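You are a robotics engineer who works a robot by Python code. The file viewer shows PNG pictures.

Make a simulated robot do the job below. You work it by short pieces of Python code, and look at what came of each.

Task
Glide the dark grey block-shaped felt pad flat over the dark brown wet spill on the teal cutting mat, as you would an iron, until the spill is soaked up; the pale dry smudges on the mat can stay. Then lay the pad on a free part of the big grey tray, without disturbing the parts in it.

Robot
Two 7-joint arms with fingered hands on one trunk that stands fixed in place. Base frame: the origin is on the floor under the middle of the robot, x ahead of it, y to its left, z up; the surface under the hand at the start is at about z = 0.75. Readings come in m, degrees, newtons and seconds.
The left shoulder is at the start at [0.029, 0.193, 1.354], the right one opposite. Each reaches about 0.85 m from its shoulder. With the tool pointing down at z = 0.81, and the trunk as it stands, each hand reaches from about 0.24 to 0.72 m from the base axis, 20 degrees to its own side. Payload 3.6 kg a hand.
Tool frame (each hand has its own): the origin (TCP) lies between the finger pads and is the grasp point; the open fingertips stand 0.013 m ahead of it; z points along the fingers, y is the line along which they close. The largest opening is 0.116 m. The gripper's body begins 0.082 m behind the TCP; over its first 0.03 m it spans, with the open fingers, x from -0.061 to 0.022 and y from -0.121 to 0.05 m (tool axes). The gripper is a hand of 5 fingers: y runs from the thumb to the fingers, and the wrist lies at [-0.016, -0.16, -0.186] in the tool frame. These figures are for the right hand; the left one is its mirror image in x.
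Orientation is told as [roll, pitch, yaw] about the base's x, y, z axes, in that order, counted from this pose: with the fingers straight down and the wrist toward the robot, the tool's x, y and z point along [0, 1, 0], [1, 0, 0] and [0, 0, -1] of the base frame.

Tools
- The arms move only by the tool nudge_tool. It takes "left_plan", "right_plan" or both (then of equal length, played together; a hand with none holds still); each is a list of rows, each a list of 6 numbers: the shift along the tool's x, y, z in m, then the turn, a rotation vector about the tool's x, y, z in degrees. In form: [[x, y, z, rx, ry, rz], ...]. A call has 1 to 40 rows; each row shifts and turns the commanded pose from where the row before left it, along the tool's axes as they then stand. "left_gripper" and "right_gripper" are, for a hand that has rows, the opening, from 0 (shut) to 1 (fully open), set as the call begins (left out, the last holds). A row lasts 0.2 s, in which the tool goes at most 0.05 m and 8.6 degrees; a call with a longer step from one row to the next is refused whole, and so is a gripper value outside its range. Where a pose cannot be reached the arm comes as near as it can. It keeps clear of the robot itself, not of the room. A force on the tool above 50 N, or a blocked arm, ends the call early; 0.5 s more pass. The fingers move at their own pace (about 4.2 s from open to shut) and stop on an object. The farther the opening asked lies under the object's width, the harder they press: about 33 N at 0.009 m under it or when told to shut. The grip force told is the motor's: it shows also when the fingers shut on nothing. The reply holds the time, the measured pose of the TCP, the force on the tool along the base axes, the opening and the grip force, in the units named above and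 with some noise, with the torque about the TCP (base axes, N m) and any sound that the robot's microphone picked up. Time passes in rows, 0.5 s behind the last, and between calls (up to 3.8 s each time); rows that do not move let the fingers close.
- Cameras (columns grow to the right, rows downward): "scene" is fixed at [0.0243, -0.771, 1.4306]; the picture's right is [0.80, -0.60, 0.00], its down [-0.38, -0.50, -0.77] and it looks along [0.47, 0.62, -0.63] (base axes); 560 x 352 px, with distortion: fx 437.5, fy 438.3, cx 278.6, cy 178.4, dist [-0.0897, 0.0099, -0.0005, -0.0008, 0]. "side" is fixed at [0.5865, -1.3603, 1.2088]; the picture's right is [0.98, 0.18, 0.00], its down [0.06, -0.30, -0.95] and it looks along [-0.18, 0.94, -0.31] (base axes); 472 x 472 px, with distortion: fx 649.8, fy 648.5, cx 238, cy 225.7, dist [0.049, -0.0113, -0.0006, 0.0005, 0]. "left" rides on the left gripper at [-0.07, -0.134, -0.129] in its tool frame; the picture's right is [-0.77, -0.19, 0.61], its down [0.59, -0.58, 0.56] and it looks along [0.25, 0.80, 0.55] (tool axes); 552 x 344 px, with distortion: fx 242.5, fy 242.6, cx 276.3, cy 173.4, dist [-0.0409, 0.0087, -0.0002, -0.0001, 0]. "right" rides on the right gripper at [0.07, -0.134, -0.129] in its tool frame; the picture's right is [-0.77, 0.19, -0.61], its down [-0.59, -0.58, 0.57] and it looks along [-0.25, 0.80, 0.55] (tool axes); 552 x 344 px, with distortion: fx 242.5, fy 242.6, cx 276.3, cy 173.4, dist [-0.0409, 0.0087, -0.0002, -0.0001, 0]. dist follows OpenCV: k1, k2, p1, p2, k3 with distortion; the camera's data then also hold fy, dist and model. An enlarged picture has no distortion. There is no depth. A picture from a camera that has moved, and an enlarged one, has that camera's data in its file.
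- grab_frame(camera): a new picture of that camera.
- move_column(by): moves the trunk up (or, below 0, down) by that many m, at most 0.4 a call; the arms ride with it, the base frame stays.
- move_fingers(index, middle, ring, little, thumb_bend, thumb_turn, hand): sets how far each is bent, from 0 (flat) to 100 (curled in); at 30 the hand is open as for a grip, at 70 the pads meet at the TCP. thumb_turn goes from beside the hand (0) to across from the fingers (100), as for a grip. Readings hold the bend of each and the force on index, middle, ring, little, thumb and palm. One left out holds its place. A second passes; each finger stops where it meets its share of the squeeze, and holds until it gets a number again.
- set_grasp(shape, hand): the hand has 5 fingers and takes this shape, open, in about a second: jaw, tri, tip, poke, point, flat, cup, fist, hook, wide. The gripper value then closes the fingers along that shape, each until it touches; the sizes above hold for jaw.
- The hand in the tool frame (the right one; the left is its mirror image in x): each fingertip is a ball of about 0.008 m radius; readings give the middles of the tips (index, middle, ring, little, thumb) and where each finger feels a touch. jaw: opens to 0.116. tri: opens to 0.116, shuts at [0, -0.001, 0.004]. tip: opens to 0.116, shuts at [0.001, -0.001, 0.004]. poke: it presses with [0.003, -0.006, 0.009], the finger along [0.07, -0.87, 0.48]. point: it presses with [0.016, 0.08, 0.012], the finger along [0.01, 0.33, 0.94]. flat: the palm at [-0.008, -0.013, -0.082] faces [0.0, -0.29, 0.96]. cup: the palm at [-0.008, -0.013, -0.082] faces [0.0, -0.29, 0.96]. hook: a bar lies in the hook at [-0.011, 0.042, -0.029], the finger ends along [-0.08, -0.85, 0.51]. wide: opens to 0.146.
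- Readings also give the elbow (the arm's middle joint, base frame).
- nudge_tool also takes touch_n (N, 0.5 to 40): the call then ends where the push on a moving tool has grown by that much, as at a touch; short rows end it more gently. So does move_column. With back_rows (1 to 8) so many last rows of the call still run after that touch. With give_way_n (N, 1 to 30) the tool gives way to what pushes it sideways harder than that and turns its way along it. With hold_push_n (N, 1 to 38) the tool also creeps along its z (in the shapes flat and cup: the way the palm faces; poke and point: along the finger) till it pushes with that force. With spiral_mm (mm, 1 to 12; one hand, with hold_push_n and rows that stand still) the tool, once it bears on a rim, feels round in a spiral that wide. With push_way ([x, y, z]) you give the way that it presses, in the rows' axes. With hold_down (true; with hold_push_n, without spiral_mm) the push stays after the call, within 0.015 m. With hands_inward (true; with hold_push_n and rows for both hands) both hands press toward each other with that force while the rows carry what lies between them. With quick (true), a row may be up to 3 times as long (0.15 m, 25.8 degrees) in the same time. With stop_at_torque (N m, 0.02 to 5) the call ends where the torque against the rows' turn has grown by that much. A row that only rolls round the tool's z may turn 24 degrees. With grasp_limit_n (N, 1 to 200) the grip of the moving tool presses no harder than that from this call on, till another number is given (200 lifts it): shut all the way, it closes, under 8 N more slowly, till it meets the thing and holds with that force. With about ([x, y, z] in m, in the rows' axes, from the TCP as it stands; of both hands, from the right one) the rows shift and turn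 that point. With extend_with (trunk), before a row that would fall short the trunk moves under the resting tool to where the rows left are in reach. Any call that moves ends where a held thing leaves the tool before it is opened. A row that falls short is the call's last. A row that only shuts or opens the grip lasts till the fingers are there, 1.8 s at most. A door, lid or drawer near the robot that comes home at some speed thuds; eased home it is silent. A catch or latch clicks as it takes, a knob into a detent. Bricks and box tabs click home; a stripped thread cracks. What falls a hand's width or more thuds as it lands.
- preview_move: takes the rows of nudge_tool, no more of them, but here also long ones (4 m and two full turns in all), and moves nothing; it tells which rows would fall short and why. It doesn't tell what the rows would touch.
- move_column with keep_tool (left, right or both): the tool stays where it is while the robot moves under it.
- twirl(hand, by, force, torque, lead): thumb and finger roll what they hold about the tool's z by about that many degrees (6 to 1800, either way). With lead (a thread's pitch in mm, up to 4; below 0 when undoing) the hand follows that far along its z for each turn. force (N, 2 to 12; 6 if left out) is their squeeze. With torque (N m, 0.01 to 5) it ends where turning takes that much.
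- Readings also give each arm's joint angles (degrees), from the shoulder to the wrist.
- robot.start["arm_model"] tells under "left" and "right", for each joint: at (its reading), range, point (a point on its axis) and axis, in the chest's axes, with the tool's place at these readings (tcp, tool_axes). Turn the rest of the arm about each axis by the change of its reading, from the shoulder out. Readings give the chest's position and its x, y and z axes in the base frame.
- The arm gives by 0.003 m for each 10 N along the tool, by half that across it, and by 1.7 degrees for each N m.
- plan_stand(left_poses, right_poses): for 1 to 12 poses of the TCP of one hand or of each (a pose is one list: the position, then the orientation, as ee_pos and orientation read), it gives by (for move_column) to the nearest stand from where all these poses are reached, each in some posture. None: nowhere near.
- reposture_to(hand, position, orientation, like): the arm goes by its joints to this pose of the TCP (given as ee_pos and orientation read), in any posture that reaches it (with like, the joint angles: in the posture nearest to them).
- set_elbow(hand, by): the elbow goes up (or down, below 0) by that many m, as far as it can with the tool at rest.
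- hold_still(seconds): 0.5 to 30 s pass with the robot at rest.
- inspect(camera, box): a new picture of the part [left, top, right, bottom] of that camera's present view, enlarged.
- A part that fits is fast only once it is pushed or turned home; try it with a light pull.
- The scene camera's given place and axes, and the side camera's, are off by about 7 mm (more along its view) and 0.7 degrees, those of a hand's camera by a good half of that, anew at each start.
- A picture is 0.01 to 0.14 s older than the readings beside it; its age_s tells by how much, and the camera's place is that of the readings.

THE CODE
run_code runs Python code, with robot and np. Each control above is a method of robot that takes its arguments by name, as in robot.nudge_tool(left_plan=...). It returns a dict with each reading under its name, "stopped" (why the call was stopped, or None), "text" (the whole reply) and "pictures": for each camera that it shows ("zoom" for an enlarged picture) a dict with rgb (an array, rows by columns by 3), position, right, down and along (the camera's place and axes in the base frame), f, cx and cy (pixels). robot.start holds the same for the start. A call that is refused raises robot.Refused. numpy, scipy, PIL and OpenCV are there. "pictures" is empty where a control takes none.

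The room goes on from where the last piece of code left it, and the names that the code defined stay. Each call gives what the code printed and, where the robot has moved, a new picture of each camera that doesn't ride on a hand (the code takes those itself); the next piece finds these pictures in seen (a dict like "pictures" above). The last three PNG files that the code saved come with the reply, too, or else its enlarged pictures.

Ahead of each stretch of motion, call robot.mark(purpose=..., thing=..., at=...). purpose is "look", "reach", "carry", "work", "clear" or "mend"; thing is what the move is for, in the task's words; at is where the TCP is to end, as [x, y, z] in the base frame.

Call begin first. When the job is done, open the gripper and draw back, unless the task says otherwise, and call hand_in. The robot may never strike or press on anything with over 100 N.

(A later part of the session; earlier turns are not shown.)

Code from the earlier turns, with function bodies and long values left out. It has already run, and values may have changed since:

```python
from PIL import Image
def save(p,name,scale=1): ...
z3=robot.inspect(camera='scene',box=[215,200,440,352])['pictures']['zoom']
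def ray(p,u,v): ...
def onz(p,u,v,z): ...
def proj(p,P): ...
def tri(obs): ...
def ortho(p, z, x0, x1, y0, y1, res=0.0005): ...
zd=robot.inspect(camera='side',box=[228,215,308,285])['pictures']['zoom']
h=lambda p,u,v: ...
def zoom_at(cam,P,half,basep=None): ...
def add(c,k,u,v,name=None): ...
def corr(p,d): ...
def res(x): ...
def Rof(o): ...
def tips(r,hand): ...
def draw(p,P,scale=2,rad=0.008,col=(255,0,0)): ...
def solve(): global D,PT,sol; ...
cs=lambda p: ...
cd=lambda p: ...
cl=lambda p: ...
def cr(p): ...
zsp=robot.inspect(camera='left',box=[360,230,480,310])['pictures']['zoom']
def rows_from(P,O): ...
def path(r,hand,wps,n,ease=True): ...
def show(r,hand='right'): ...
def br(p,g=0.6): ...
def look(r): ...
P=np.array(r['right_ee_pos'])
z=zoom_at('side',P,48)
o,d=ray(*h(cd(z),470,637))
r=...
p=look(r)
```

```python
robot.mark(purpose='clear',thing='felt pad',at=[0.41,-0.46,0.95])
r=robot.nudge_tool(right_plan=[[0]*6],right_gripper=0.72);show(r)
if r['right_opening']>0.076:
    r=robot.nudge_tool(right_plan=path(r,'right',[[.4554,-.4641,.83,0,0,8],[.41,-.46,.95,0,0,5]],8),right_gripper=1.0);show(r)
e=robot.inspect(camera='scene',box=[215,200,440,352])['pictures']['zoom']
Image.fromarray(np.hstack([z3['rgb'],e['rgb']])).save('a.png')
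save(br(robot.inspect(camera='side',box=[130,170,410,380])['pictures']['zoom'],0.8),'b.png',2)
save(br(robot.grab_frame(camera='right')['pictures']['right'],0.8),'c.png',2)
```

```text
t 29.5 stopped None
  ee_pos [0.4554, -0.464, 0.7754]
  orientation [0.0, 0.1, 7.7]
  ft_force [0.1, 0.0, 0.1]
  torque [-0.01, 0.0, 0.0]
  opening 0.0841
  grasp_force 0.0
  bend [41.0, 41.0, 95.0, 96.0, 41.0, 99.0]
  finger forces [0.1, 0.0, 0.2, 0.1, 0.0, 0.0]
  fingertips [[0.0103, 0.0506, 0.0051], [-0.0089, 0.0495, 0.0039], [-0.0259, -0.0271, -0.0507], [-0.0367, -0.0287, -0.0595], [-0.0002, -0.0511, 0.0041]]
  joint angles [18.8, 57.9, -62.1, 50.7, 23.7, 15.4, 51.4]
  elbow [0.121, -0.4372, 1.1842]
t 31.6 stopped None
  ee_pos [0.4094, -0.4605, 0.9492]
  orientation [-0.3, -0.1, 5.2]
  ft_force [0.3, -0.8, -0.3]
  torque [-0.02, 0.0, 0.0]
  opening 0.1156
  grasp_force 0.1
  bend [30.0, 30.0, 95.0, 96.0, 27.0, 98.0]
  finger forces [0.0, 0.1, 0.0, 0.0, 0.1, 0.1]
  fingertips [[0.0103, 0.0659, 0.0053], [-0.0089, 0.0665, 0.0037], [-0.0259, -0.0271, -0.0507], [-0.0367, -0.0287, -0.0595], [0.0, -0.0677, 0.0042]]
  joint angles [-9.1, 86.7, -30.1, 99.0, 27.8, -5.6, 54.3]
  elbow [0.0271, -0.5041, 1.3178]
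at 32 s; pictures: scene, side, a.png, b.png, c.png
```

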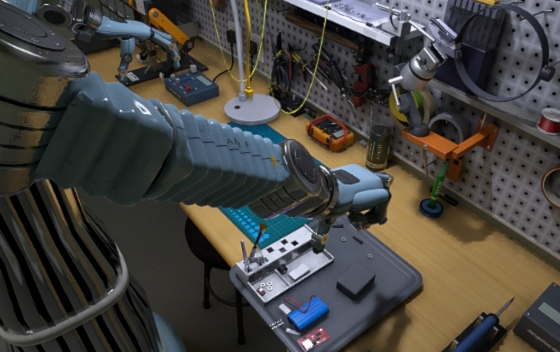

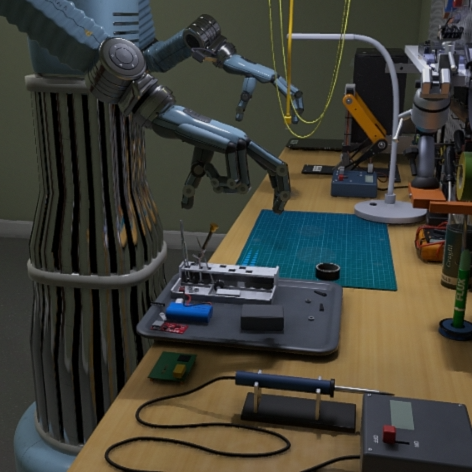

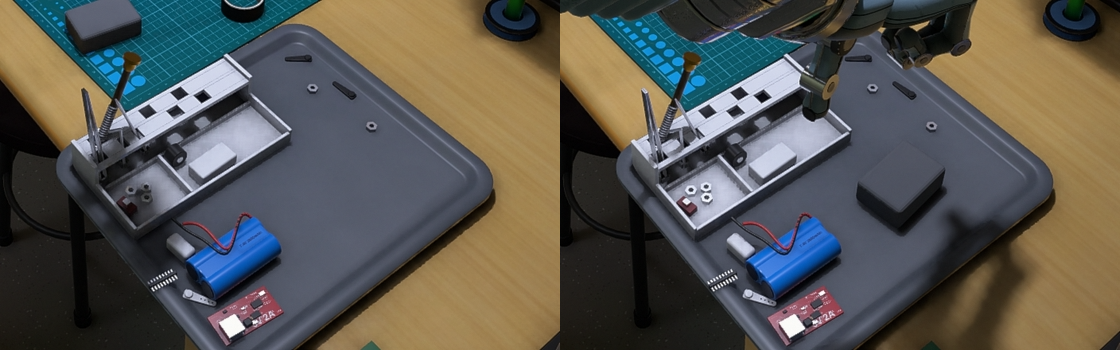

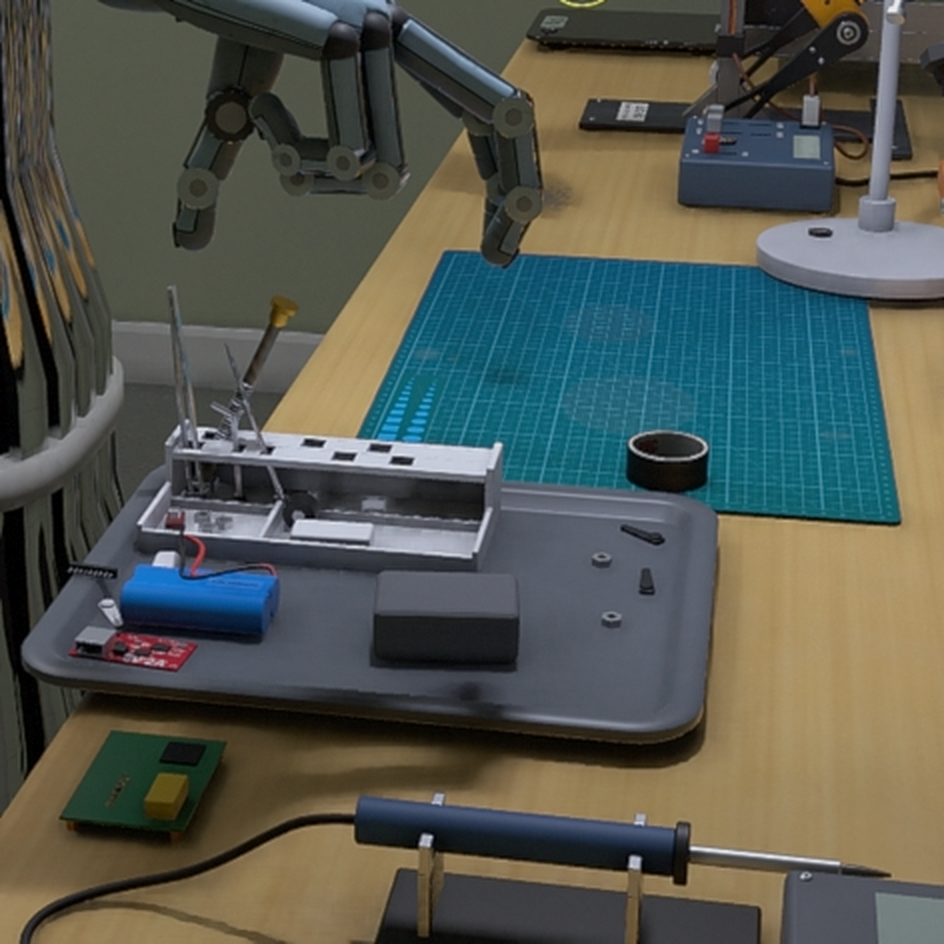

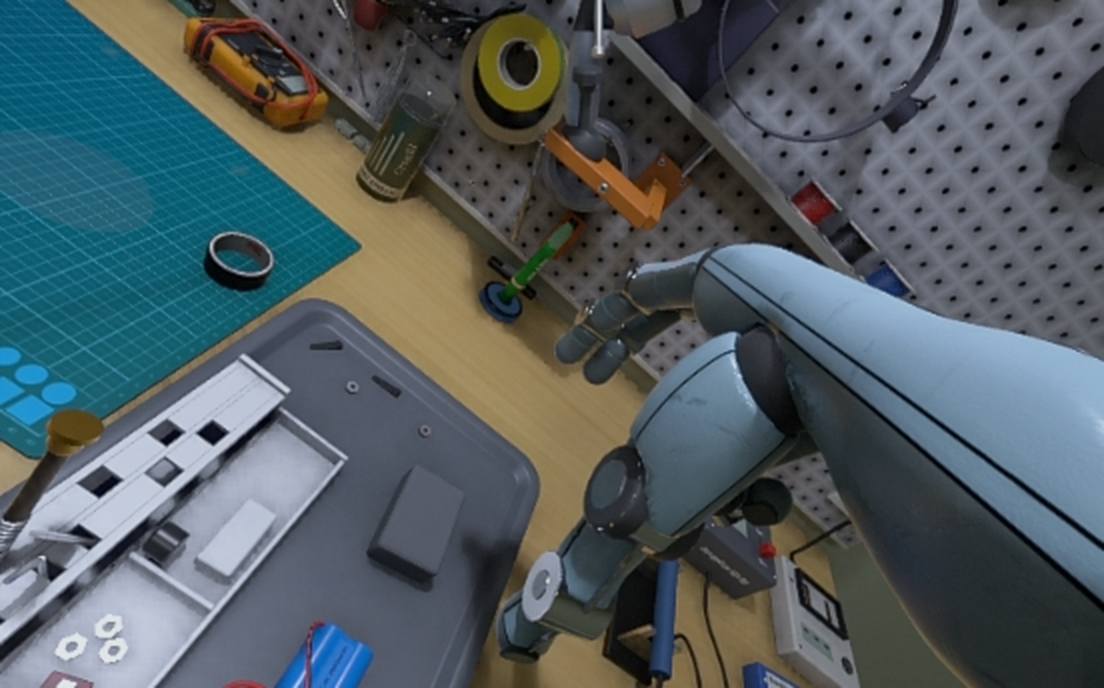

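```python
zl3=robot.inspect(camera='left',box=[400,150,552,290])['pictures']['zoom']
pl3=robot.grab_frame(camera='left')['pictures']['left']
zl3=zoom_at('left',[.43,-.07,.752],75,pl3)
zd3=robot.inspect(camera='side',box=[228,215,308,285])['pictures']['zoom']
Image.fromarray(np.hstack([zd['rgb'],zd3['rgb']])).save('a.png')
Image.fromarray(np.hstack([ortho(cl(zsp),0.7522,0.36,0.50,-0.14,0.02,0.0003),ortho(cl(zl3),0.7522,0.36,0.50,-0.14,0.02,0.0003)])).save('b.png')
```

```text
at 32 s; pictures: a.png, b.png
```

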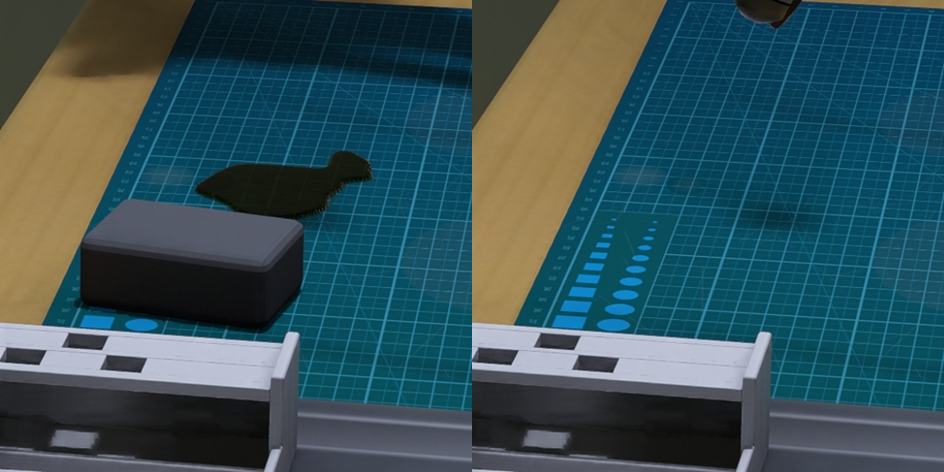

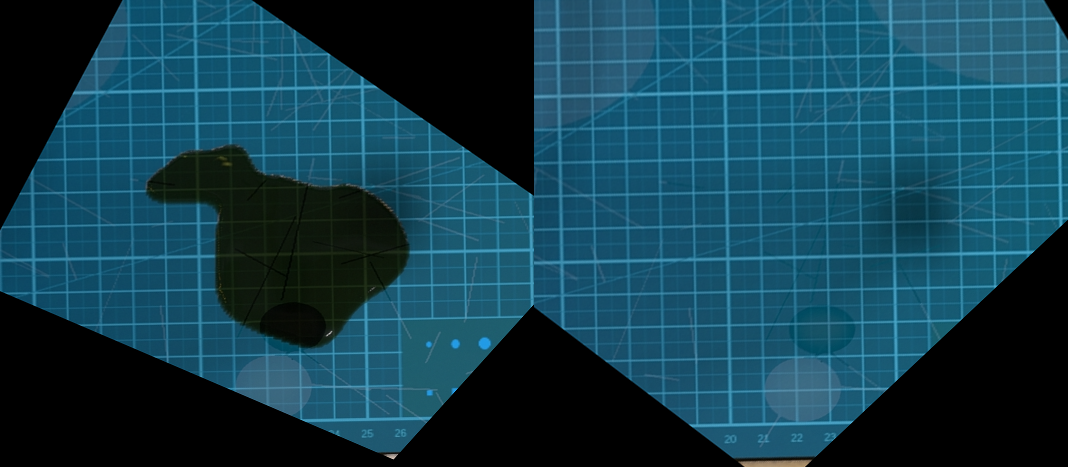

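Request:
hand_in()

```text
Handed in.
```

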